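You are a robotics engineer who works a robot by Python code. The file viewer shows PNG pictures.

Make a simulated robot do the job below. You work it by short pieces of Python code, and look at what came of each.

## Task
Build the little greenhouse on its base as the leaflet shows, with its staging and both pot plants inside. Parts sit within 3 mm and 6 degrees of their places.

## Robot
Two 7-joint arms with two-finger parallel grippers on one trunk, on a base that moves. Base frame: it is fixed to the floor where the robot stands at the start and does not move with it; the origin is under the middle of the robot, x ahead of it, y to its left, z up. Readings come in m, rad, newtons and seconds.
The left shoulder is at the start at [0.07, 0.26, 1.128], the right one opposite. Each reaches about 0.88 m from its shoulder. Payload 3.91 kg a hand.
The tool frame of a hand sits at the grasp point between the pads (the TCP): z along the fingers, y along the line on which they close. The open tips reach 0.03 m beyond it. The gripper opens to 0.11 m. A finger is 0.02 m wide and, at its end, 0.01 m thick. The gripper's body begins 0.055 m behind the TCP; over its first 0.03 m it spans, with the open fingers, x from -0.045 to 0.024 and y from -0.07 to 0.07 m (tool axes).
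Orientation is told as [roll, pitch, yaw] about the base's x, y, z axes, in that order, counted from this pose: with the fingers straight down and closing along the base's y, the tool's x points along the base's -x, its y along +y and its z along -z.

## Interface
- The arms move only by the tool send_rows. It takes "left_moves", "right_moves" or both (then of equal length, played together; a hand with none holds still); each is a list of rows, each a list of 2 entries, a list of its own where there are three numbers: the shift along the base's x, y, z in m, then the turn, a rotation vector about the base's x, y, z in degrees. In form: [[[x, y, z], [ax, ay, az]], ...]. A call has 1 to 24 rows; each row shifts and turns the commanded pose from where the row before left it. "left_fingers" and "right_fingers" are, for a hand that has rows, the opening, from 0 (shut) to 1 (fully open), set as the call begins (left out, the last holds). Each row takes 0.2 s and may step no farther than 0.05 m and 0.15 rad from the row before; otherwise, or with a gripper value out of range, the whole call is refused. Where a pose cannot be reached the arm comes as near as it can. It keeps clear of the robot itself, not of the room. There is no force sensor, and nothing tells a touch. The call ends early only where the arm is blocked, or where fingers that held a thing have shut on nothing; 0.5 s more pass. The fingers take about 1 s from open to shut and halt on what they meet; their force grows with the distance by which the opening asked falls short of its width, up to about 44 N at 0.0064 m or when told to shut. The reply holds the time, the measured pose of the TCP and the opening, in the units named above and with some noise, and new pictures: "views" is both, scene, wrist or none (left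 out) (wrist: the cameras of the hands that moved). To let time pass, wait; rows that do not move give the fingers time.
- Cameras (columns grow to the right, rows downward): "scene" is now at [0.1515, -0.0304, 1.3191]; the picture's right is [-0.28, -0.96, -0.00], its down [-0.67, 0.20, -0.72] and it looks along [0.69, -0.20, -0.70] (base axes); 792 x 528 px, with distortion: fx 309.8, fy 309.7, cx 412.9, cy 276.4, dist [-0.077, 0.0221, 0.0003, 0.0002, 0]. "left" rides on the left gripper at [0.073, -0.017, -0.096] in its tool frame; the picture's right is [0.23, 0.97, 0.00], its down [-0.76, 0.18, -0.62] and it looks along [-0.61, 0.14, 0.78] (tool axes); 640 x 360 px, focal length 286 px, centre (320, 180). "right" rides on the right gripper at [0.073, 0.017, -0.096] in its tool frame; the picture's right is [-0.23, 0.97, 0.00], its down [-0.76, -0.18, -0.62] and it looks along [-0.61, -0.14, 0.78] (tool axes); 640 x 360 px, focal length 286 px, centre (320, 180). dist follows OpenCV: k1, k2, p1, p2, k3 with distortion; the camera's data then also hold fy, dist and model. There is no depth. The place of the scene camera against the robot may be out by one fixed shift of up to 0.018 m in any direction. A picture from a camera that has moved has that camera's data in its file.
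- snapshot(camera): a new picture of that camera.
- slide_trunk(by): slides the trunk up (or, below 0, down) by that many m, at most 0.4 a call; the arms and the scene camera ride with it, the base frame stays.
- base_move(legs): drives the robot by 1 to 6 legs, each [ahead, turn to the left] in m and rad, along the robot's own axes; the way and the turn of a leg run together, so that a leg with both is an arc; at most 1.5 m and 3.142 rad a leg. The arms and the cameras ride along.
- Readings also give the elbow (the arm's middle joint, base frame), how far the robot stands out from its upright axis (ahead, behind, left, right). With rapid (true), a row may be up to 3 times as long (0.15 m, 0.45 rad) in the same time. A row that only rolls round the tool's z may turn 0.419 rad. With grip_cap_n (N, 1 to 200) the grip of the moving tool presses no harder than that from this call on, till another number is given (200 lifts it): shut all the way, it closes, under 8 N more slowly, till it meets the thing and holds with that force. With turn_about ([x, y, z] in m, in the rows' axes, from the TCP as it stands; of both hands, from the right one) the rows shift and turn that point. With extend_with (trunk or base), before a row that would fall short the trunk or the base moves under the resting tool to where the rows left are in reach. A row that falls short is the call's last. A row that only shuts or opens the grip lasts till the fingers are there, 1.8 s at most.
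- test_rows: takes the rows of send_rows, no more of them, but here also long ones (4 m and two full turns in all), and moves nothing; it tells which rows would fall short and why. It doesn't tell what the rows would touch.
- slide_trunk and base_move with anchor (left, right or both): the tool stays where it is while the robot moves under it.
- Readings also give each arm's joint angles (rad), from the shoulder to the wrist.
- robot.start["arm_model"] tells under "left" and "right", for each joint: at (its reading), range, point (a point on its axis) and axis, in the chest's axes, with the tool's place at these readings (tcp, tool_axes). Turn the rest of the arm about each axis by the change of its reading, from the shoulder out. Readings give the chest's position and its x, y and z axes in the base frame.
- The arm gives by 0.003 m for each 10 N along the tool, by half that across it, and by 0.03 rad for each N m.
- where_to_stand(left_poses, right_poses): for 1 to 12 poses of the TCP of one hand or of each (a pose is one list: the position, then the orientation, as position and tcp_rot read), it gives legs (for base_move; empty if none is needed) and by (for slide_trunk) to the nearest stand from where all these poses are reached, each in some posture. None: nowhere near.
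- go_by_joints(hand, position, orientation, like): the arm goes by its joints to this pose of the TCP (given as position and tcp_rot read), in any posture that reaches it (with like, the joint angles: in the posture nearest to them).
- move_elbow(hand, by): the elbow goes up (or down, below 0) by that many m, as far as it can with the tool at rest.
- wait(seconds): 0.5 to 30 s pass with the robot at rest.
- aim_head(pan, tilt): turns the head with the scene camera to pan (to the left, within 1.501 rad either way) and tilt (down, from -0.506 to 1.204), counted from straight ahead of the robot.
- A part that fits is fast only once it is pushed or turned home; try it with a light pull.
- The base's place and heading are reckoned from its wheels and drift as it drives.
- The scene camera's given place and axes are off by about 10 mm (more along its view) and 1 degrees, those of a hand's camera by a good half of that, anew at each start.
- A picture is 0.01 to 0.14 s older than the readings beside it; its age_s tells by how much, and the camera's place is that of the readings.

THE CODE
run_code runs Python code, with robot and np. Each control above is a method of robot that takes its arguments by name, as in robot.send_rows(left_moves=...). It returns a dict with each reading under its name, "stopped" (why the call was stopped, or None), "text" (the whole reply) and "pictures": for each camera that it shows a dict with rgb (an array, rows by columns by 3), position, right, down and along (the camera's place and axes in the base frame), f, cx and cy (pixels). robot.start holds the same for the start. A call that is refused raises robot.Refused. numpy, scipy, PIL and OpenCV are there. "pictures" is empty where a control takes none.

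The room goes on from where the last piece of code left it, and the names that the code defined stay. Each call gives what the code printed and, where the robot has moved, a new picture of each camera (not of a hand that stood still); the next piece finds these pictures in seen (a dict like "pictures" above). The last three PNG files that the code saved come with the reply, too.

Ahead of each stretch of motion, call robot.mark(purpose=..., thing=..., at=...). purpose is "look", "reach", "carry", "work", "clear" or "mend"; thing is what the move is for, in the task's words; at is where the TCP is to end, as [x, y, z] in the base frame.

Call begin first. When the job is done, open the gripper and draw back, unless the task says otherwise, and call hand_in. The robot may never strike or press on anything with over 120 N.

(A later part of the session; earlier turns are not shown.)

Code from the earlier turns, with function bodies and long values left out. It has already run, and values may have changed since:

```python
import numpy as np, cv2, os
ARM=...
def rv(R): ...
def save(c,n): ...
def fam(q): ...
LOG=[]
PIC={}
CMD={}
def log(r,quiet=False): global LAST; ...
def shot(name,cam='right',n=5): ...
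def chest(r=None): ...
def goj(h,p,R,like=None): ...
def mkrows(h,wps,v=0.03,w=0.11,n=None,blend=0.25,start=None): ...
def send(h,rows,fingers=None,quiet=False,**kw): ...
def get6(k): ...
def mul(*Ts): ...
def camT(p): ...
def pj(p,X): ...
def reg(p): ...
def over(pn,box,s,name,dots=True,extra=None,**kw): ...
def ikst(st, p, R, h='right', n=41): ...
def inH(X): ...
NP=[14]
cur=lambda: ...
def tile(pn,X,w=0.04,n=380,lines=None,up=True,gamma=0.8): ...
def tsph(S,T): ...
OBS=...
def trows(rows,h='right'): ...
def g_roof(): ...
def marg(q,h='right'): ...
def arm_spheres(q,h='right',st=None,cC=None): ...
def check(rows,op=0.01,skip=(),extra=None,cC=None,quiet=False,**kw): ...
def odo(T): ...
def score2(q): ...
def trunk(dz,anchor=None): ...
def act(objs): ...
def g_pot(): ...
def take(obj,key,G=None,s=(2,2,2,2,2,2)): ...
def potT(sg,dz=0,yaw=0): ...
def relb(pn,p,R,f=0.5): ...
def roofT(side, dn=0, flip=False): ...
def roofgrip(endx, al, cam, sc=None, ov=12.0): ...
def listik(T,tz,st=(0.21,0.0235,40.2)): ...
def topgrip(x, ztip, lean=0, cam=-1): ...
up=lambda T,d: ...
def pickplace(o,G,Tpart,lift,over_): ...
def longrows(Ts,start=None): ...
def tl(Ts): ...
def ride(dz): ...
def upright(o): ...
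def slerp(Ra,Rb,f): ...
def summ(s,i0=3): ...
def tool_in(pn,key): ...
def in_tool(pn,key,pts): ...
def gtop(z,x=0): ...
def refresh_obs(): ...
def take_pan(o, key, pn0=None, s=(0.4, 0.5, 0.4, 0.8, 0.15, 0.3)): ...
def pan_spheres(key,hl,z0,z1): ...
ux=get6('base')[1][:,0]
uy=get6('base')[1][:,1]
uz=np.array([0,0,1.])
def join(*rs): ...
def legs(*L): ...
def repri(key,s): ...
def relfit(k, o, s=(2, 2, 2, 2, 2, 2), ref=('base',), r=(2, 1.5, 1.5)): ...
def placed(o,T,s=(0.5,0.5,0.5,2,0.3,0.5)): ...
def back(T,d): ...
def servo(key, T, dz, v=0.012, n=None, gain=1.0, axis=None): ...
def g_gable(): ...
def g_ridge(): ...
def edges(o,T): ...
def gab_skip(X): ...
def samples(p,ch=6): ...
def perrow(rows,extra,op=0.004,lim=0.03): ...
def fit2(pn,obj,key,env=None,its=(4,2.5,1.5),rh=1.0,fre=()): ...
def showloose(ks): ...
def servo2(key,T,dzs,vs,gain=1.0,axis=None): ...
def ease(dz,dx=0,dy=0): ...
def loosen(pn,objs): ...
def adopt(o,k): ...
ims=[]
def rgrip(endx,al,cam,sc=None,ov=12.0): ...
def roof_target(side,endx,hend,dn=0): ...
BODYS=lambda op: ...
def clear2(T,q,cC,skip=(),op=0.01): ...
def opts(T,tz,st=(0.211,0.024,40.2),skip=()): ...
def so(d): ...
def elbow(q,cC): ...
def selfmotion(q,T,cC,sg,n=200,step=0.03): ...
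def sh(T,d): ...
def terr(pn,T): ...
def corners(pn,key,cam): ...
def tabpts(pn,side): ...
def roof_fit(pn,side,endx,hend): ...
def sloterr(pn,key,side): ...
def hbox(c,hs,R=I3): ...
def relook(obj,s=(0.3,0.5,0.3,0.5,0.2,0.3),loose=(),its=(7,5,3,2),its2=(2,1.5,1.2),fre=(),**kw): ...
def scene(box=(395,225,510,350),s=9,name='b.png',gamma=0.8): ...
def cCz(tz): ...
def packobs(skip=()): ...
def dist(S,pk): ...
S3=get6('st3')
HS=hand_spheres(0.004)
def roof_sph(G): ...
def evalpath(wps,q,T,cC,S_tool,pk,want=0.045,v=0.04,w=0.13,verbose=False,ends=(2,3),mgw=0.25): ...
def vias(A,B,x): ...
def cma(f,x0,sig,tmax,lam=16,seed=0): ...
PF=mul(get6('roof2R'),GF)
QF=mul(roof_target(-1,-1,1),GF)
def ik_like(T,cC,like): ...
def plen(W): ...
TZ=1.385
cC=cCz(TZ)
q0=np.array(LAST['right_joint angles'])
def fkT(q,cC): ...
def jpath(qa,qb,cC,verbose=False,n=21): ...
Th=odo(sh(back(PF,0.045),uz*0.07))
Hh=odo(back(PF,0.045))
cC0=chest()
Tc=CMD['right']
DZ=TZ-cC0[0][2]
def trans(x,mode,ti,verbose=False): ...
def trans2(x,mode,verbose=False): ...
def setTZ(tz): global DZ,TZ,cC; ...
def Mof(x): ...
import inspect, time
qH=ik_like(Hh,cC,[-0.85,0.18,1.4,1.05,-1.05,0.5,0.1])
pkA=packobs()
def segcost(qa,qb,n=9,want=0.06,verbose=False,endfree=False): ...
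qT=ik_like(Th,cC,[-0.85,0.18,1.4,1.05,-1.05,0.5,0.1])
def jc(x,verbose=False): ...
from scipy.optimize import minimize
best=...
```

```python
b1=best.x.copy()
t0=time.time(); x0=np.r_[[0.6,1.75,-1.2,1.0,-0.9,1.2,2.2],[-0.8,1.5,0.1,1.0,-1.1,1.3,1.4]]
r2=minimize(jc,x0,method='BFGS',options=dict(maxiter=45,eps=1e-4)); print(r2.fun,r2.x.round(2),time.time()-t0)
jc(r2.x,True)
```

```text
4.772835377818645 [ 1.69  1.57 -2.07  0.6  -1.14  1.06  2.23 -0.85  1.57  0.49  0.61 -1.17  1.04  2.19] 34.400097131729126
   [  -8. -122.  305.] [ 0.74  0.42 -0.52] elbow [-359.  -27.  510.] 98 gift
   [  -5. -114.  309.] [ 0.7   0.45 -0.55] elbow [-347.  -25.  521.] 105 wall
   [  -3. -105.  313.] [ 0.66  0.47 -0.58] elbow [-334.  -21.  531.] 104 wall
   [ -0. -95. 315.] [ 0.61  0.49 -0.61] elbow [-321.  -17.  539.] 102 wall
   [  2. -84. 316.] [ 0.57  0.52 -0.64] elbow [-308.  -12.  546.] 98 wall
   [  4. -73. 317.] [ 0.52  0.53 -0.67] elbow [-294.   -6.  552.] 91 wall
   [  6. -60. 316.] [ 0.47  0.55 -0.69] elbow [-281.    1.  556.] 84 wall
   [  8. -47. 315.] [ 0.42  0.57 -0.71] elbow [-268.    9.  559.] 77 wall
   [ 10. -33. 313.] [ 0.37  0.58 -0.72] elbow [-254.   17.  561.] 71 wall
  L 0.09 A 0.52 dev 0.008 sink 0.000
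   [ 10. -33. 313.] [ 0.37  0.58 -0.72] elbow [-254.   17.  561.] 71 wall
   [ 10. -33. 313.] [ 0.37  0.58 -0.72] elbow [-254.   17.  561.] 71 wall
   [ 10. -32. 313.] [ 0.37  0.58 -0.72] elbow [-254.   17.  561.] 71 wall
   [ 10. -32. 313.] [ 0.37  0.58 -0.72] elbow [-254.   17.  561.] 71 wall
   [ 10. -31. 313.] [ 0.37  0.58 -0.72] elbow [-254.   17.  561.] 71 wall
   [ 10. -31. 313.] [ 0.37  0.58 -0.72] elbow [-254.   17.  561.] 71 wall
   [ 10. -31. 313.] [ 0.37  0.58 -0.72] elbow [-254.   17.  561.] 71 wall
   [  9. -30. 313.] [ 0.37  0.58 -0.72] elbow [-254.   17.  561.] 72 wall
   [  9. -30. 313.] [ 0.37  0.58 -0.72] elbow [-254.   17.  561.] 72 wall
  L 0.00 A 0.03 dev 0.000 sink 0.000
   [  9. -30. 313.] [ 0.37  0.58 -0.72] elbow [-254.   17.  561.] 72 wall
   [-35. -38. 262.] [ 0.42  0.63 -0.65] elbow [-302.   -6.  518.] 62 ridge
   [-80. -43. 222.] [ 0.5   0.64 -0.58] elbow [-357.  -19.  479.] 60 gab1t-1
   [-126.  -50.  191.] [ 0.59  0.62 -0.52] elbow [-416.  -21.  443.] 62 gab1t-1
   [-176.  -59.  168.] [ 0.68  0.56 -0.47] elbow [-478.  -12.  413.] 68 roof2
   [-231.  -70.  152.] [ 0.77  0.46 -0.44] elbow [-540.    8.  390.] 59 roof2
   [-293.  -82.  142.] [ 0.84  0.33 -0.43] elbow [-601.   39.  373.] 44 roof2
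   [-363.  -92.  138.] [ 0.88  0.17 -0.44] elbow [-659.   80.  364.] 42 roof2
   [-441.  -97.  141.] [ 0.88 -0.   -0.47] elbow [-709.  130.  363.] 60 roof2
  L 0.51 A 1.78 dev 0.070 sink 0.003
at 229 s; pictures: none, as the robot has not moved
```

```python
pkW=packobs([k for k in OBS if k!='wall'])
def jc2(x,verbose=False):
    Q=[q0]+list(np.reshape(x,(-1,7)))+[qT]; c=0
    for a,b in zip(Q[:-1],Q[1:]):
        c+=segcost(a,b,verbose=verbose,want=0.065,n=7 if not verbose else 9)+6*np.sum((fkT(a,cC)[0]-fkT(b,cC)[0])**2)
    for q in Q[1:-1]:
        c+=5*max(0,0.3-marg(q))+3*max(0,0.7-q[3])+20*max(0,0.11-dist(np.r_[tsph(HS,fkT(q,cC)),arm_spheres(q,cC=cC)],pkW)[0])
    return c
Th=up(Hh,0.085); qT=ik_like(Th,cC,[-0.85,0.18,1.4,1.05,-1.05,0.5,0.1]); print(qT.round(2))
x0=r2.x.copy(); x0[3]=0.9; x0[10]=1.2
t0=time.time(); r3=minimize(jc2,x0,method='BFGS',options=dict(maxiter=55,eps=1e-4)); print(r3.fun,r3.x.round(2),time.time()-t0)
jc2(r3.x,True)
print([ (l['t'],l.get('right_joint angles')) for l in LOG[:8]])
```

```text
[-1.01  0.05  1.47  1.33 -1.05  0.52  0.3 ]
5.921682029642997 [ 1.39  1.57 -2.13  0.7  -1.12  1.37  1.93 -0.85  1.55  0.11  1.01 -1.17  1.22  1.54] 29.228222608566284
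   [  -8. -122.  305.] [ 0.74  0.42 -0.52] elbow [-359.  -27.  510.] 98 gift
   [ -14. -109.  305.] [ 0.68  0.48 -0.56] elbow [-348.  -26.  524.] 100 gab1peg
   [-21. -96. 303.] [ 0.6   0.52 -0.6 ] elbow [-337.  -23.  535.] 95 gab1peg
   [-28. -82. 300.] [ 0.52  0.57 -0.63] elbow [-324.  -19.  544.] 91 gab1peg
   [-35. -68. 296.] [ 0.44  0.61 -0.66] elbow [-311.  -14.  550.] 88 gab1peg
   [-44. -54. 291.] [ 0.36  0.64 -0.68] elbow [-298.   -8.  554.] 88 gab1peg
   [-52. -40. 285.] [ 0.28  0.67 -0.69] elbow [-285.   -1.  556.] 90 gab1peg
   [-62. -27. 278.] [ 0.2   0.7  -0.69] elbow [-272.    6.  555.] 90 ridge
   [-71. -13. 270.] [ 0.13  0.72 -0.68] elbow [-259.   14.  551.] 90 ridge
  L 0.13 A 0.83 dev 0.008 sink 0.000
   [-71. -13. 270.] [ 0.13  0.72 -0.68] elbow [-259.   14.  551.] 90 ridge
   [-75.  -2. 265.] [ 0.09  0.73 -0.68] elbow [-259.   15.  551.] 88 ridge
   [-80.   9. 259.] [ 0.06  0.74 -0.67] elbow [-258.   15.  550.] 88 ridge
   [-85.  19. 253.] [ 0.02  0.74 -0.67] elbow [-258.   15.  549.] 86 gab1peg
   [-91.  29. 247.] [-0.01  0.75 -0.66] elbow [-259.   15.  548.] 82 gab1peg
   [-98.  39. 242.] [-0.05  0.75 -0.66] elbow [-260.   14.  547.] 80 gab1peg
   [-106.   47.  237.] [-0.08  0.76 -0.65] elbow [-261.   14.  546.] 80 gab1peg
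   [-114.   55.  234.] [-0.11  0.76 -0.64] elbow [-263.   13.  546.] 82 gab1t-1
   [-121.   62.  232.] [-0.14  0.76 -0.64] elbow [-264.   12.  546.] 83 ridge
  L 0.10 A 0.49 dev 0.008 sink 0.000
   [-121.   62.  232.] [-0.14  0.76 -0.64] elbow [-264.   12.  546.] 83 ridge
   [-141.   71.  200.] [-0.01  0.83 -0.56] elbow [-312.   -8.  505.] 68 wall2
   [-158.   73.  178.] [ 0.14  0.86 -0.49] elbow [-366.  -19.  467.] 69 wall2
   [-176.   64.  163.] [ 0.31  0.84 -0.44] elbow [-424.  -19.  434.] 87 gab1s-1
   [-200.   43.  153.] [ 0.49  0.77 -0.41] elbow [-485.   -9.  407.] 64 roof2
   [-234.   12.  148.] [ 0.66  0.65 -0.39] elbow [-547.   11.  386.] 49 roof2
   [-284.  -26.  146.] [ 0.79  0.47 -0.4 ] elbow [-608.   42.  373.] 48 roof2
   [-353.  -65.  148.] [ 0.87  0.25 -0.43] elbow [-665.   83.  367.] 59 roof2
   [-441.  -97.  156.] [ 0.88 -0.   -0.47] elbow [-716.  132.  368.] 73 roof2
  L 0.41 A 1.96 dev 0.063 sink 0.011
[(0.0, [-0.318, 2.379, 0.342, 1.894, -1.192, 0.679, 2.304]), (1.4, [-0.318, 2.379, 0.34, 1.894, -1.19, 0.679, 2.306]), (4.1, [-0.318, 2.381, 0.342, 1.892, -1.19, 0.681, 2.304]), (6.4, [-0.571, 2.356, 0.356, 2.142, -0.918, 0.346, 1.573]), (8.0, [-0.909, 2.428, 0.41, 2.189, -0.756, 0.049, 1.504]), (9.3, [-1.077, 2.435, 0.407, 2.115, -0.686, -0.049, 1.461]), (11.7, [-0.829, 2.414, 0.349, 2.197, -0.742, 0.094, 0.775]), (15.6, [0.007, 1.995, -0.476, 2.419, -0.944, -0.038, 0.693])]
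at 229 s; pictures: none, as the robot has not moved
```

```python
v1,v2=r3.x[:7],r3.x[7:]
Th=up(Hh,0.075)
for f in (0,0.2,0.3,0.4,0.5,0.6,0.7):
    qv=v2+f*(qT-v2); c,qe=evalpath([Th,Hh],qv,fkT(qv,cC),cC,HS,pkA,ends=(0,4),want=0.04); print(f,qv.round(2),round(c,2),qe.round(2))
c,qe=evalpath([fkT(v1,cC)],q0,up(Tc,DZ),cC,HS,pkA,ends=(0,0)); print(c,qe.round(2),v1.round(2))
```

```text
0 [-0.85  1.55  0.11  1.01 -1.17  1.22  1.54] 7.63 [-0.98  0.16  1.17  1.03 -0.84  0.71  0.2 ]
0.2 [-0.88  1.25  0.38  1.07 -1.14  1.08  1.29] 6.08 [-1.    0.16  1.11  1.06 -0.75  0.73  0.26]
0.3 [-0.9   1.1   0.52  1.1  -1.13  1.01  1.16] 5.56 [-1.01  0.16  1.09  1.07 -0.72  0.74  0.29]
0.4 [-0.91  0.95  0.65  1.14 -1.12  0.94  1.04] 5.03 [-1.02  0.16  1.07  1.07 -0.69  0.75  0.31]
0.5 [-0.93  0.8   0.79  1.17 -1.11  0.87  0.92] 4.44 [-1.02  0.17  1.06  1.08 -0.67  0.75  0.32]
0.6 [-0.95  0.65  0.92  1.2  -1.1   0.8   0.79] 3.65 [-1.02  0.16  1.07  1.07 -0.69  0.75  0.31]
0.7 [-0.96  0.5   1.06  1.23 -1.09  0.73  0.67] 2.85 [-1.    0.16  1.12  1.05 -0.76  0.73  0.25]
0.37745771220107405 [ 1.25  1.57 -1.99  0.71 -1.11  1.36  1.93] [ 1.39  1.57 -2.13  0.7  -1.12  1.37  1.93]
at 229 s; pictures: none, as the robot has not moved
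```

```python
robot.mark(purpose='clear',thing='back roof panel',at=(CMD['right'][0]+[0,0,0.133]).tolist())
ride(0.133)
cC=chest(); print(cC[0], LAST['left_position'])
M1=fkT(v1,cC); rows,_=mkrows('right',[M1],v=0.04,w=0.13); check(rows); print(trows(rows))
```

```text
t 230.9 R [ 0.9692 -0.4883  1.1233] [ 57.7   14.27 -58.27] op 0.014 q [ 2.06  1.92 -2.14  0.76 -0.78  0.85  2.59] chest [0.2119, 0.0237, 1.3915]
[0.2119 0.0237 1.3915] [0.6462, 0.456, 1.3776]
rows 8 {} ok True marg 0.33 end q [ 1.26  1.57 -2.    0.7  -1.11  1.36  1.93]
True
at 231 s; pictures: scene, right, left
```

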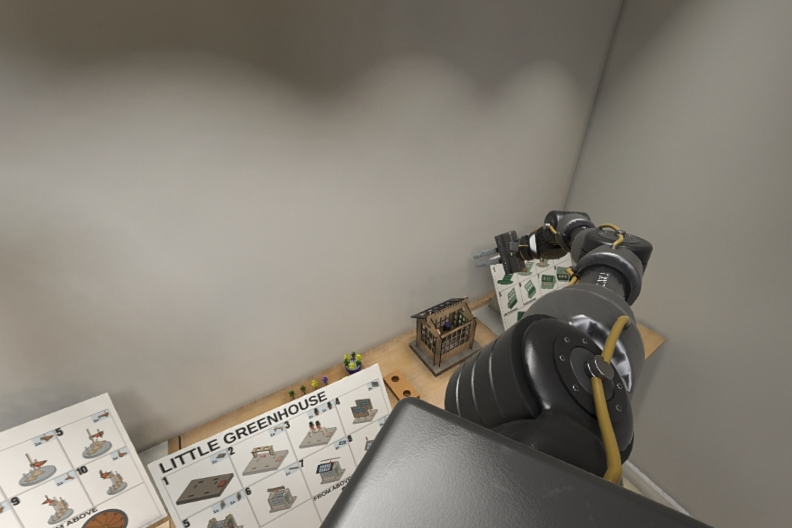

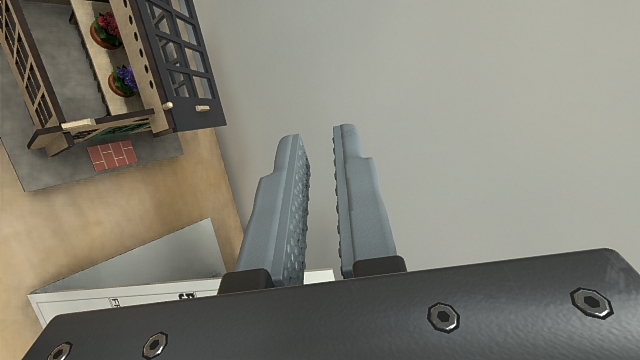

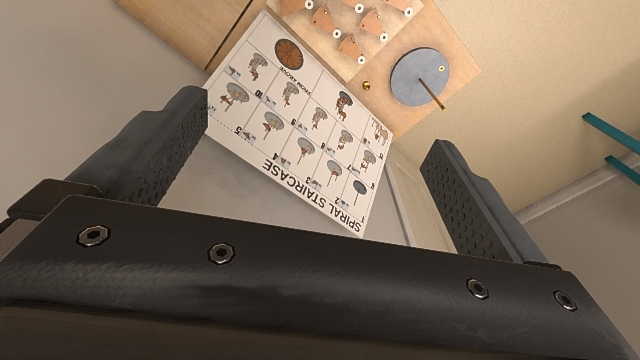

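```python
NP[0]+=1; reg(shot('R%d'%NP[0])); print(cur())
robot.mark(purpose='reach',thing='front roof panel',at=odo(PF)[0].tolist())
send('right',rows,0.015)
NP[0]+=1; reg(shot('R%d'%NP[0])); print(cur())
T2=get6('roof2R'); c2=T2[0]+T2[1][:,2]*0.043; cand=[]
for pn,p in PIC.items():
    if p.get('cam')!='right' or 'state' not in p: continue
    try:
        uv=pj(p,c2[None])[0]; ct=camT(p); d=ct[0]-c2
        if 60<uv[0]<580 and 30<uv[1]<260 and (c2-ct[0])@ct[1][:,2]>0: cand.append((pn,round(float(d@uy/np.linalg.norm(d)),2),uv.round(0)))
    except Exception as e: pass
print(cand)
```

```text
R121
t 233.3 R [ 0.8879 -0.3938  1.0902] [ 44.06  18.62 -17.59] op 0.014 q [ 1.27  1.52 -2.06  0.62 -1.2   1.42  1.84] chest [0.2094, 0.0233, 1.3905]
   meas-cmd mm [1.  0.6 0.9] deg [ 0.07 -0.02  0.04]
R122
[('R0', 0.28, array([325., 212.])), ('R1', 0.25, array([324., 184.])), ('R2', 0.48, array([156.,  35.])), ('R11', 0.29, array([458., 142.])), ('R12', 0.31, array([474., 234.])), ('R48', -0.06, array([361.,  53.])), ('R49', -0.07, array([361.,  53.])), ('R50', -0.07, array([364.,  66.])), ('R51', -0.08, array([369.,  82.])), ('R52', -0.08, array([369.,  82.])), ('R67', -0.14, array([403.,  57.])), ('R68', -0.17, array([414.,  74.])), ('R69', -0.17, array([415.,  74.])), ('R79', -0.45, array([505.,  39.])), ('R80', -0.44, array([504.,  40.])), ('R88', -0.3, array([441.,  36.])), ('R89', -0.33, array([456.,  48.])), ('R90', -0.33, array([456.,  49.])), ('R99', 0.51, array([198., 181.])), ('R100', 0.57, array([180., 204.])), ('R101', 0.57, array([178., 203.]))]
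at 233 s; pictures: scene, right
```

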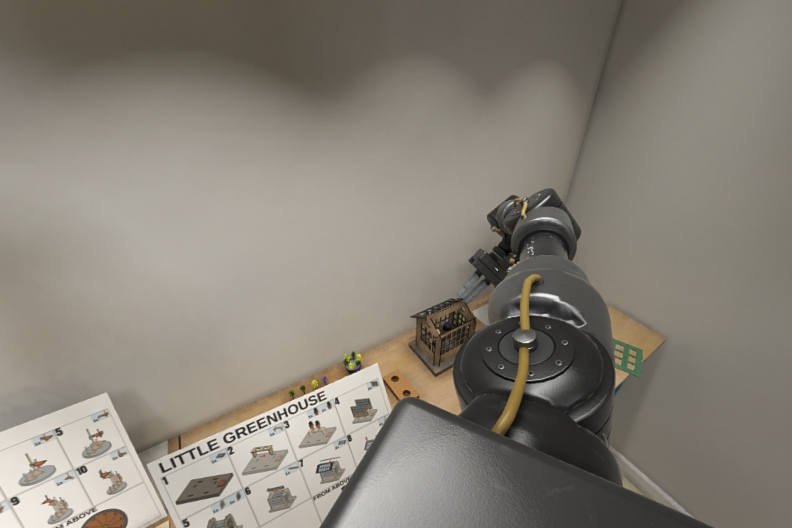

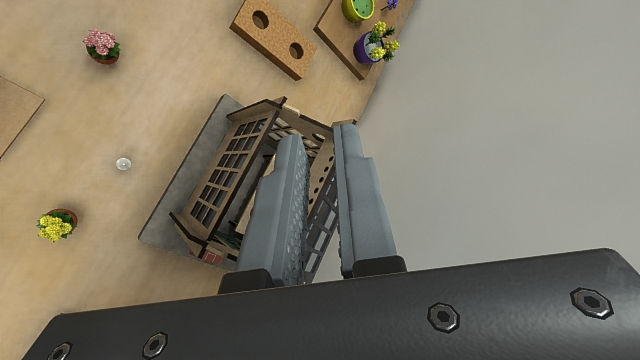

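```python
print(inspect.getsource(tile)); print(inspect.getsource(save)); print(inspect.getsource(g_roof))
ims=[tile(pn,c2,w=0.12,n=500) for pn in ('R100','R12','R79','R89')]
save(np.vstack([np.hstack([np.array(i) for i in ims[:2]]),np.hstack([np.array(i) for i in ims[2:]])]),'a.png')
q0=np.array(LAST['right_joint angles']); cC=chest(); qT=ik_like(up(Hh,0.085),cC,[-0.85,0.18,1.4,1.05,-1.05,0.5,0.1])
r4=minimize(jc2,v2,method='BFGS',options=dict(maxiter=55,eps=1e-4)); print(r4.fun,r4.x.round(2)); jc2(r4.x,True)
print('direct'); segcost(q0,qT,n=13,verbose=True)
```

```text
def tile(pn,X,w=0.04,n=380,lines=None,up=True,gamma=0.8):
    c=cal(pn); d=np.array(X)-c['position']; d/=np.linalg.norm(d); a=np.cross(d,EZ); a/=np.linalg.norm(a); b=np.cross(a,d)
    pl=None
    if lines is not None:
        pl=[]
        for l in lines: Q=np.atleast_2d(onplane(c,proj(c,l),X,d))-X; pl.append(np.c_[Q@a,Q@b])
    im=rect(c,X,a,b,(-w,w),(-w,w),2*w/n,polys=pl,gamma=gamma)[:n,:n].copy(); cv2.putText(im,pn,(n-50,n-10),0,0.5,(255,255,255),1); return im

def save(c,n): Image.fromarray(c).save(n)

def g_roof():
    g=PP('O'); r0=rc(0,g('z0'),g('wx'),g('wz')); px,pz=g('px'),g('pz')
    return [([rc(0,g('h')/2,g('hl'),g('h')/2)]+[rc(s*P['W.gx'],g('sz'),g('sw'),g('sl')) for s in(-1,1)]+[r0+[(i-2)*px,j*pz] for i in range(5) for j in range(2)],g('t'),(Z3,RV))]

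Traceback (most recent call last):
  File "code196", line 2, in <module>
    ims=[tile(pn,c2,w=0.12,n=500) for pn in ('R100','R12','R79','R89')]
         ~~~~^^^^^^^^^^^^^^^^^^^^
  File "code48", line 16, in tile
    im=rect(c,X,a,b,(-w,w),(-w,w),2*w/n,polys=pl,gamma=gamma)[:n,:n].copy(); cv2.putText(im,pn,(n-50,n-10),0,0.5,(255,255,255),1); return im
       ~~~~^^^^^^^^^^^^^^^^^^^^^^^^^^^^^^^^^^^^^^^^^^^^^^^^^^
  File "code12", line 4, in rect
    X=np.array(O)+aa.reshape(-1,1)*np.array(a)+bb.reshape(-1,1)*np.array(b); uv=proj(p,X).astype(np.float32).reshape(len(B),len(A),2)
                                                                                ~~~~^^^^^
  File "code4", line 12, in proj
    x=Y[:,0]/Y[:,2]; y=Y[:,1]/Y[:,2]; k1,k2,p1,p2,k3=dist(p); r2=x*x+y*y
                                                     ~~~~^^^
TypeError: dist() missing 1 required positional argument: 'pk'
at 233 s; pictures: none, as the robot has not moved
```

```python
import linecache,re,ast
src={k:''.join(v[2]) for k,v in linecache.cache.items() if re.match(r'code\d+',k)}
print([l for l in src['code4'].splitlines() if 'def dist' in l])
defs={}
for k in sorted(src,key=lambda s:int(s[4:])):
    for m in re.finditer(r'^def (\w+)',src[k],re.M): defs.setdefault(m.group(1),[]).append(k)
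print({k:v for k,v in defs.items() if len(v)>1}); print([k for k in defs if not callable(globals().get(k))])
```

```text
["def dist(p): return np.array(p.get('dist',np.zeros(5)),float)"]
{'dist': ['code4', 'code174'], 'reg': ['code25', 'code26'], 'g_base': ['code25', 'code41'], 'g_stag': ['code25', 'code31'], 'edges': ['code27', 'code132'], 'samples': ['code27', 'code41', 'code132'], 'measure': ['code27', 'code41'], 'arm_spheres': ['code51', 'code60'], 'clear': ['code51', 'code60'], 'track': ['code53', 'code60'], 'check': ['code53', 'code60'], 'g_gable': ['code55', 'code132'], 'g_ridge': ['code55', 'code132'], 'score2': ['code60', 'code62', 'code63'], 'g_pot': ['code67', 'code69'], 'refresh_obs': ['code98', 'code103'], 'servo': ['code106', 'code123'], 'relook': ['code108', 'code136', 'code138', 'code169'], 'ease': ['code117', 'code141'], 'loosen': ['code138', 'code142'], 'Mof': ['code180', 'code182']}
['f_']
at 233 s; pictures: none, as the robot has not moved
```

```python
_odist=dist
def dist(a,pk=None): return np.array(a.get('dist',np.zeros(5)),float) if pk is None else _odist(a,pk)
ims=[tile(pn,c2,w=0.12,n=500) for pn in ('R100','R12','R79','R89')]
save(np.vstack([np.hstack([np.array(i) for i in ims[:2]]),np.hstack([np.array(i) for i in ims[2:]])]),'a.png')
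q0=np.array(LAST['right_joint angles']); cC=chest(); qT=ik_like(up(Hh,0.085),cC,[-0.85,0.18,1.4,1.05,-1.05,0.5,0.1])
r4=minimize(jc2,v2,method='BFGS',options=dict(maxiter=55,eps=1e-4)); print(r4.fun,r4.x.round(2)); jc2(r4.x,True)
print('direct'); segcost(q0,qT,n=13,verbose=True)
```

```text
4.794781972693753 [-0.85  1.52  0.1   1.   -1.16  1.27  1.4 ]
   [-72. -12. 273.] [ 0.13  0.72 -0.68] elbow [-250.   24.  546.] 92 ridge
   [-79.   1. 261.] [ 0.09  0.74 -0.67] elbow [-251.   23.  542.] 89 ridge
   [-86.  13. 252.] [ 0.05  0.76 -0.65] elbow [-254.   22.  538.] 89 ridge
   [-95.  23. 243.] [ 0.02  0.77 -0.64] elbow [-257.   20.  535.] 84 gab1peg
   [-103.   33.  237.] [-0.01  0.78 -0.63] elbow [-260.   18.  534.] 80 gab1t-1
   [-111.   41.  233.] [-0.04  0.79 -0.62] elbow [-264.   15.  533.] 78 gab1t-1
   [-119.   48.  230.] [-0.06  0.79 -0.61] elbow [-268.   12.  534.] 78 gab1t-1
   [-127.   55.  229.] [-0.09  0.8  -0.6 ] elbow [-272.   10.  536.] 80 gab1t-1
   [-133.   61.  230.] [-0.12  0.8  -0.59] elbow [-275.    8.  540.] 84 gab1t-1
  L 0.11 A 0.58 dev 0.011 sink 0.001
   [-133.   61.  230.] [-0.12  0.8  -0.59] elbow [-275.    8.  540.] 84 gab1t-1
   [-152.   71.  199.] [ 0.01  0.85 -0.52] elbow [-322.  -10.  499.] 71 wall2
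   [-168.   74.  177.] [ 0.16  0.87 -0.46] elbow [-375.  -18.  463.] 75 wall2
   [-185.   65.  162.] [ 0.33  0.85 -0.41] elbow [-432.  -18.  431.] 85 roof2
   [-207.   45.  153.] [ 0.5   0.78 -0.38] elbow [-492.   -7.  405.] 64 roof2
   [-240.   14.  148.] [ 0.66  0.65 -0.38] elbow [-552.   14.  385.] 50 roof2
   [-288.  -24.  146.] [ 0.79  0.47 -0.39] elbow [-611.   44.  372.] 47 roof2
   [-354.  -63.  148.] [ 0.87  0.25 -0.42] elbow [-667.   84.  366.] 60 roof2
   [-441.  -97.  156.] [ 0.88 -0.   -0.47] elbow [-717.  132.  368.] 73 roof2
  L 0.40 A 1.90 dev 0.063 sink 0.011
direct
   [-72. -12. 273.] [ 0.13  0.72 -0.68] elbow [-250.   24.  546.] 92 ridge
   [-33.  74. 244.] [ 0.03  0.78 -0.62] elbow [-218.   52.  524.] 45 gab2peg
   [-19. 165. 209.] [-0.07  0.84 -0.53] elbow [-199.   79.  488.] 1 gab2peg
   [-26. 251. 174.] [-0.13  0.9  -0.42] elbow [-196.  102.  444.] 30 gab2peg
   [-45. 322. 147.] [-0.15  0.95 -0.28] elbow [-208.  120.  396.] 25 ridge
   [-69. 372. 127.] [-0.11  0.98 -0.15] elbow [-237.  131.  349.] 2 easel
   [-89. 393. 112.] [ 0.01  1.   -0.04] elbow [-282.  136.  307.] -27 easel
   [-107.  382.   97.] [0.18 0.98 0.03] elbow [-341.  135.  275.] -36 easel
   [-129.  335.   79.] [0.39 0.92 0.03] elbow [-410.  131.  256.] -48 easel
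   [-166.  254.   62.] [ 0.6   0.8  -0.05] elbow [-488.  125.  255.] 11 table
   [-228.  144.   57.] [ 0.78  0.6  -0.18] elbow [-568.  121.  274.] 8 table
   [-322.   21.   83.] [ 0.88  0.33 -0.34] elbow [-647.  122.  312.] 26 roof2
   [-441.  -97.  156.] [ 0.88 -0.   -0.47] elbow [-717.  132.  368.] 73 roof2
  L 1.10 A 3.25 dev 0.436 sink 0.099
at 233 s; pictures: a.png
```

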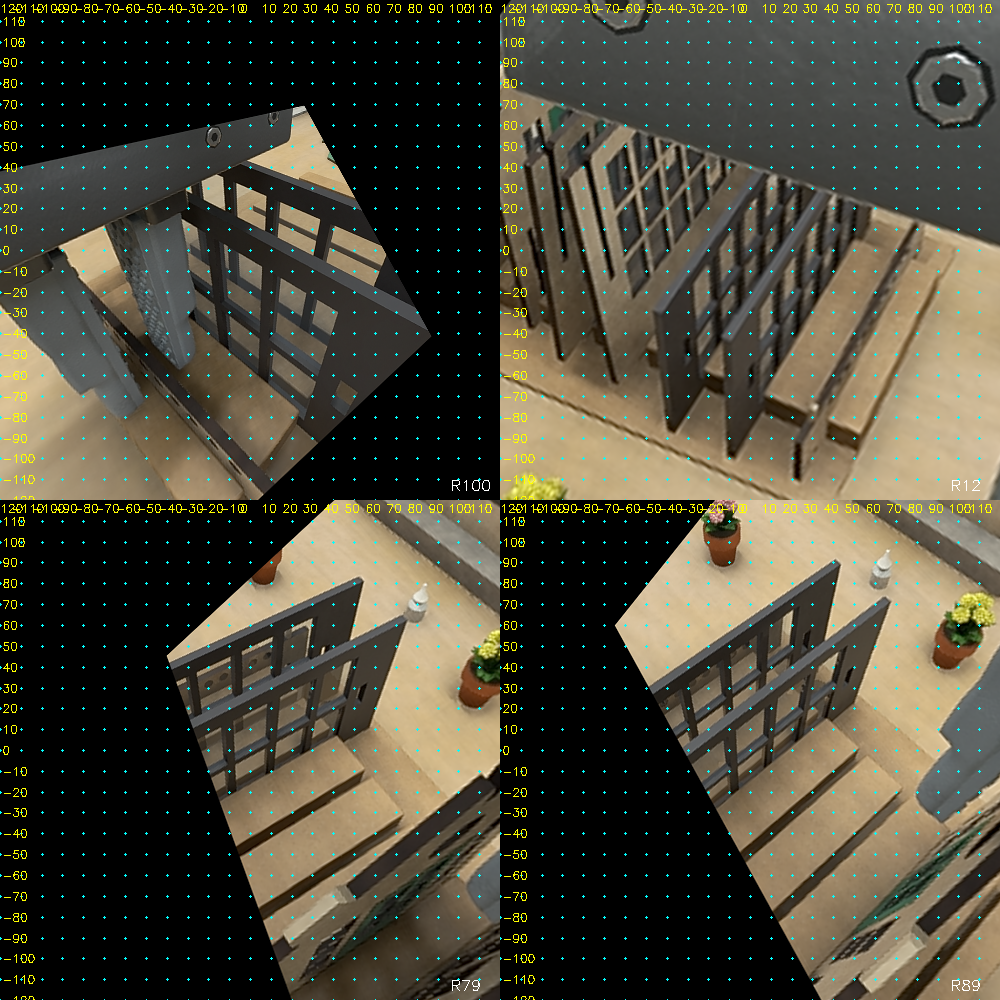

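```python
qv=r4.x.copy(); Mv=fkT(qv,cC); r=goj('right',*Mv,like=qv); print(r['text'])
NP[0]+=1; reg(shot('R%d'%NP[0])); print(cur())
```

```text
t 237.6 R [ 0.8123 -0.3334  1.048 ] [53.23  6.76 13.69] op 0.014 q [-0.62  1.51 -0.1   0.96 -1.26  1.26  1.31] chest [0.2098, 0.0234, 1.3909]
t: 237.6
left_position: [0.6453, 0.4557, 1.3771]
left_tcp_rot: [0.002, 0.003, 0.708]
left_opening: 0.11
left_joint angles: [2.203, -0.286, -2.428, 0.724, -1.45, 1.154, 2.363]
left_elbow: [0.4076, 0.3676, 1.5841]
right_position: [0.8123, -0.3334, 1.048]
right_tcp_rot: [0.929, 0.118, 0.239]
right_opening: 0.014
right_joint angles: [-0.62, 1.511, -0.101, 0.963, -1.264, 1.257, 1.314]
right_elbow: [0.6859, -0.4102, 1.3506]
trunk travel left (down, up): [-0.901, 0.039]
robot x, y, heading: [0.2092, 0.0216, 0.701]
stands out: [0.666, 0.284, 0.33, 0.867]
chest position: [0.2098, 0.0234, 1.3909]
chest axes: [[0.7617, 0.648, 0.0], [-0.648, 0.7617, 0.0004], [0.0003, -0.0003, 1.0]]
head pan, tilt: [-1.098, 0.6]
R123
at 238 s; pictures: scene, right
```

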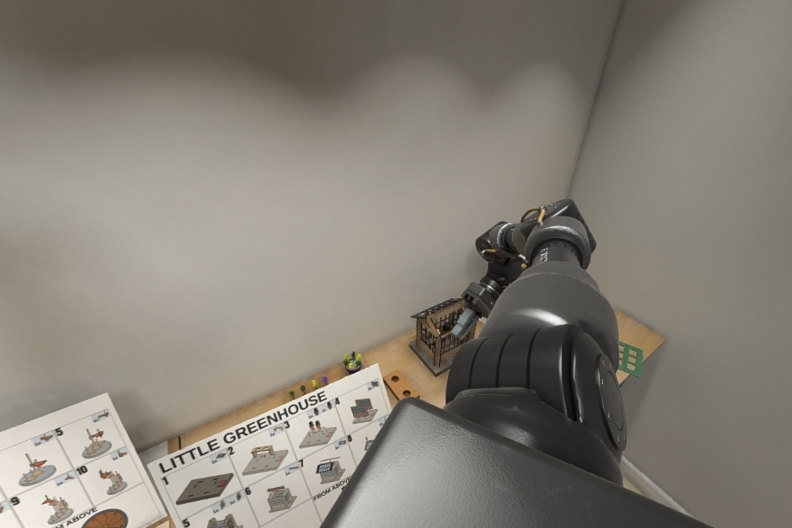

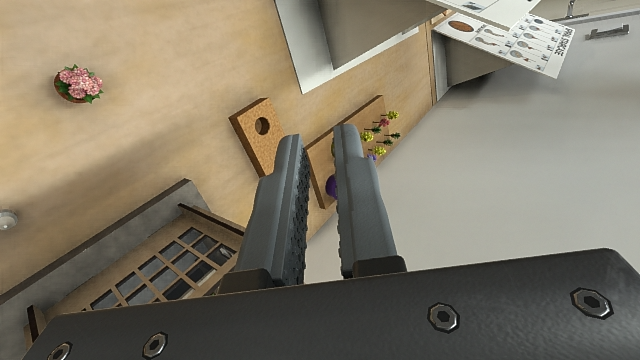

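```python
q0=np.array(LAST['right_joint angles']); cC=chest(); A_=CMD['right']; B_=Hh
Th=up(Hh,0.08)
def wp(x): return vias(A_,Th,x[:6])+[(Th[0]+x[6:9]*0.04,Th[1]),B_]
def f1(x):
    W_=wp(x); c,q=evalpath(W_,q0,A_,cC,HS,pkA,ends=(0,3),want=0.045); return c+3*plen([A_]+W_)
x1=cma(f1,np.zeros(9),0.4,40); evalpath(wp(x1),q0,A_,cC,HS,pkA,ends=(0,3),verbose=True); print(x1.round(2))
segcost(q0,qT,n=11,verbose=True)
```

```text
gens 67 best 5.40
0 [-137.   63.  228.] [-0.63  1.43  0.1   0.92 -1.46  1.1   1.19] True m0.01 tool 87 gab1t-1 arm 160 gab1peg
1 [-145.   66.  223.] [-0.97  1.22  0.73  1.13 -1.39  0.83  1.36] True m0.07 tool 95 gab1t-1 arm 178 gab1peg
2 [-153.   70.  218.] [-0.95  1.04  0.91  1.28 -1.38  0.65  1.42] True m0.08 tool 102 gab2t-1 arm 196 gab1t-1
3 [-161.   74.  213.] [-0.93  0.9   1.01  1.42 -1.32  0.54  1.46] True m0.14 tool 104 gab2t-1 arm 210 gab1t-1
4 [-170.   77.  208.] [-0.92  0.76  1.07  1.53 -1.26  0.45  1.47] True m0.21 tool 108 gab2t-1 arm 207 roof2
5 [-178.   81.  203.] [-0.9   0.64  1.11  1.62 -1.18  0.39  1.45] True m0.26 tool 111 gab2s-1 arm 197 roof2
6 [-186.   85.  198.] [-0.87  0.52  1.13  1.69 -1.11  0.34  1.41] True m0.28 tool 115 gab2s-1 arm 186 roof2
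7 [-195.   88.  193.] [-0.84  0.4   1.14  1.75 -1.04  0.32  1.34] True m0.31 tool 119 gab2s-1 arm 176 roof2
8 [-203.   92.  188.] [-0.81  0.29  1.15  1.78 -0.97  0.31  1.26] True m0.34 tool 124 pink arm 165 roof2
9 [-212.   95.  183.] [-0.78  0.18  1.15  1.8  -0.9   0.32  1.17] True m0.37 tool 119 pink arm 156 roof2
10 [-228.   91.  172.] [-0.77  0.11  1.16  1.79 -0.85  0.35  1.06] True m0.38 tool 116 pink arm 148 roof2
11 [-257.   77.  154.] [-0.81  0.07  1.15  1.76 -0.83  0.35  0.94] True m0.34 tool 98 pink arm 143 roof2
12 [-287.   61.  134.] [-0.85  0.04  1.14  1.72 -0.8   0.36  0.81] True m0.30 tool 88 roof2 arm 143 roof2
13 [-318.   45.  114.] [-0.88  0.01  1.13  1.67 -0.77  0.37  0.67] True m0.27 tool 69 roof2 arm 147 roof2
14 [-348.   29.   94.] [-0.91 -0.02  1.11  1.6  -0.73  0.39  0.54] True m0.24 tool 54 table arm 156 roof2
15 [-378.   12.   75.] [-0.92 -0.04  1.1   1.53 -0.68  0.42  0.41] True m0.23 tool 47 table arm 155 table
16 [-403.  -11.   64.] [-0.94 -0.03  1.1   1.43 -0.66  0.47  0.33] True m0.21 tool 48 rack arm 160 table
17 [-419.  -46.   66.] [-0.97  0.04  1.1   1.3  -0.68  0.57  0.32] True m0.18 tool 35 roof2 arm 171 table
18 [-435.  -82.   70.] [-1.    0.13  1.09  1.14 -0.7   0.69  0.3 ] True m0.15 tool 22 roof2 arm 184 table
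19 [-441.  -97.   71.] [-1.01  0.17  1.08  1.07 -0.7   0.74  0.3 ] True m0.14 tool 28 roof2 arm 189 table
[ 0.47  1.27 -0.11  0.93 -1.34 -0.82  0.57  2.64 -2.28]
   [-134.   61.  231.] [-0.11  0.8  -0.59] elbow [-273.    9.  534.] 86 gab1t-1
   [-149.   83.  197.] [-0.04  0.86 -0.52] elbow [-304.   -1.  495.] 65 wall2
   [-161.   99.  172.] [ 0.06  0.89 -0.45] elbow [-341.   -6.  459.] 60 wall2
   [-172.  105.  154.] [ 0.18  0.9  -0.39] elbow [-382.   -7.  427.] 69 wall2
   [-185.  102.  142.] [ 0.31  0.88 -0.36] elbow [-427.   -3.  401.] 63 pink
   [-200.   86.  133.] [ 0.45  0.83 -0.33] elbow [-476.    5.  381.] 64 pink
   [-223.   60.  128.] [ 0.6   0.73 -0.33] elbow [-526.   20.  366.] 58 roof2
   [-256.   25.  127.] [ 0.72  0.6  -0.35] elbow [-576.   39.  357.] 39 roof2
   [-302.  -16.  130.] [ 0.82  0.43 -0.38] elbow [-626.   65.  355.] 38 roof2
   [-364.  -58.  139.] [ 0.88  0.22 -0.42] elbow [-673.   96.  359.] 54 roof2
   [-441.  -97.  157.] [ 0.88 -0.   -0.47] elbow [-717.  132.  368.] 73 roof2
  L 0.45 A 1.99 dev 0.101 sink 0.030
at 238 s; pictures: none, as the robot has not moved
```

```python
Th=sh(Hh,-ux*0.008+uy*0.025+uz*0.03)
def wp(x): return vias(A_,Th,x)+[Th,B_]
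def f1(x):
    W_=wp(x); c,q=evalpath(W_,q0,A_,cC,HS,pkA,ends=(0,2),want=0.055); return c+3*plen([A_]+W_)
x1=cma(f1,np.r_[0.3,0.8,-0.1,0.6,-0.9,-0.5,0.1,0.8,-0.1,0.4,-0.6,-0.4],0.3,50); evalpath(wp(x1),q0,A_,cC,HS,pkA,ends=(0,3),verbose=True); print(x1.round(2))
rows,_=mkrows('right',wp(x1),0.04,0.13); print(len(rows),trows(rows))
```

```text
gens 85 best 6.22
0 [-135.   62.  230.] [-0.64  1.43  0.11  0.92 -1.46  1.1   1.2 ] True m0.01 tool 88 gab1t-1 arm 161 gab1peg
1 [-140.   65.  230.] [-1.    1.24  0.76  1.14 -1.39  0.83  1.39] True m0.08 tool 98 gab1t-1 arm 181 gab1peg
2 [-144.   68.  230.] [-0.97  1.06  0.95  1.29 -1.39  0.64  1.47] True m0.08 tool 102 gab2t-1 arm 201 gab1peg
3 [-149.   71.  230.] [-0.95  0.92  1.06  1.44 -1.34  0.52  1.53] True m0.13 tool 104 gab2t-1 arm 218 gab1t-1
4 [-154.   74.  230.] [-0.92  0.8   1.13  1.56 -1.27  0.42  1.57] True m0.19 tool 106 gab2t-1 arm 233 gab1t-1
5 [-159.   77.  230.] [-0.9   0.68  1.17  1.67 -1.2   0.34  1.58] True m0.25 tool 109 gab2t-1 arm 229 roof2
6 [-163.   80.  230.] [-0.87  0.56  1.2   1.76 -1.13  0.27  1.57] True m0.28 tool 112 gab2t-1 arm 225 roof2
7 [-168.   83.  230.] [-0.84  0.46  1.21  1.84 -1.06  0.21  1.53] True m0.32 tool 116 gab2t-1 arm 219 roof2
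8 [-176.   84.  229.] [-0.8   0.34  1.23  1.89 -0.99  0.17  1.47] True m0.35 tool 121 gab2t-1 arm 211 roof2
9 [-206.   75.  215.] [-0.83  0.24  1.24  1.91 -0.95  0.17  1.33] True m0.32 tool 138 gab2t-1 arm 200 roof2
10 [-240.   63.  200.] [-0.85  0.14  1.25  1.91 -0.91  0.19  1.18] True m0.30 tool 134 roof2 arm 187 roof2
11 [-275.   52.  184.] [-0.87  0.05  1.25  1.88 -0.86  0.24  1.01] True m0.28 tool 118 roof2 arm 179 roof2
12 [-310.   40.  168.] [-0.89 -0.03  1.26  1.83 -0.82  0.3   0.85] True m0.26 tool 102 roof2 arm 179 roof2
13 [-344.   29.  153.] [-0.9  -0.09  1.25  1.75 -0.78  0.39  0.69] True m0.25 tool 91 roof2 arm 186 roof2
14 [-379.   17.  137.] [-0.91 -0.14  1.25  1.66 -0.74  0.5   0.54] True m0.25 tool 85 table arm 191 table
15 [-412.    4.  122.] [-0.91 -0.16  1.24  1.54 -0.71  0.62  0.4 ] True m0.24 tool 79 table arm 190 table
16 [-433.  -22.  111.] [-0.95 -0.1   1.22  1.44 -0.72  0.66  0.34] True m0.20 tool 67 roof2 arm 200 table
17 [-443.  -56.  102.] [-1.02  0.    1.19  1.33 -0.75  0.64  0.33] True m0.14 tool 46 roof2 arm 211 table
18 [-444.  -87.   83.] [-1.02  0.12  1.14  1.15 -0.75  0.69  0.29] True m0.13 tool 31 roof2 arm 200 table
19 [-441.  -97.   71.] [-1.    0.17  1.11  1.06 -0.74  0.73  0.27] True m0.15 tool 28 roof2 arm 189 table
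[ 0.52  0.8   0.43  0.53 -1.22 -1.09 -0.88  0.12 -0.29 -0.32 -1.6  -0.72]
20 True
at 238 s; pictures: scene
```

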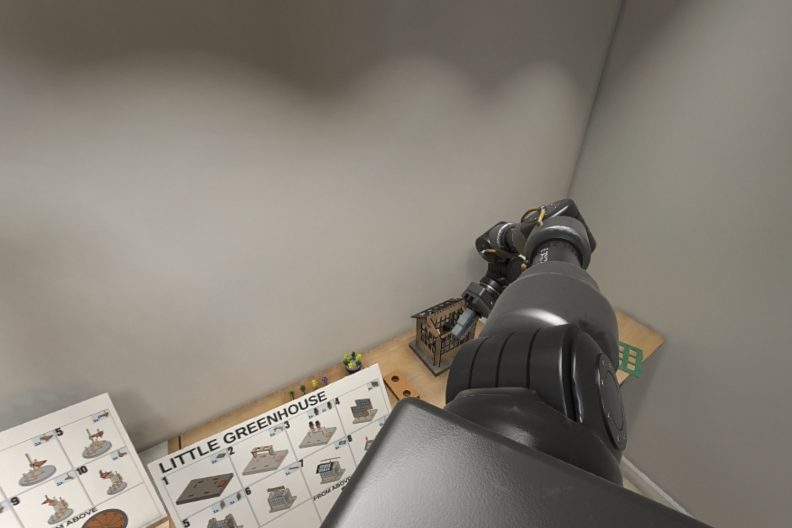

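```python
W_=wp(x1); rows=legs((W_[:3],0.04),([W_[3]],0.016)); check(rows); 
if len(rows)<=24 and trows(rows):
    send('right',rows,0.015)
    pn,_=relook(None,loose=['roof2']); over(pn,(0,0,640,360),2,'a.png')
```

```text
rows 22 {'roof2': (29, 21)} ok True marg 0.01 end q [-0.99  0.17  1.13  1.05 -0.78  0.72  0.24]
t 242.7 R [ 0.5377 -0.5451  0.8896] [  0.29 -61.99  10.43] op 0.014 q [-1.02  0.17  1.08  1.07 -0.7   0.75  0.3 ] chest [0.21, 0.025, 1.3905]
   meas-cmd mm [-1.5  0.5  0.5] deg [0.   0.07 0.01]
Traceback (most recent call last):
  File "code202", line 4, in <module>
    pn,_=relook(None,loose=['roof2']); over(pn,(0,0,640,360),2,'a.png')
         ~~~~~~^^^^^^^^^^^^^^^^^^^^^^
  File "code169", line 10, in relook
    NP[0]+=1; pn='R%d'%NP[0]; reg(shot(pn)); ks=loosen(pn,loose)
                                                ~~~~~~^^^^^^^^^^
  File "code142", line 5, in loosen
    k='%sL%s'%(o,pn); T=POSE[o+'P'](None); par6(k,s=LS[o[:3]],reset=True); POSE[k]=lambda p,T=T,k=k:mul(T,get6(k)); PIC[pn]['state'][o]=k; ks.append(k+'.')
                        ~~~~^^^^^^^
KeyError: 'roof2P'
at 243 s; pictures: scene, right
```

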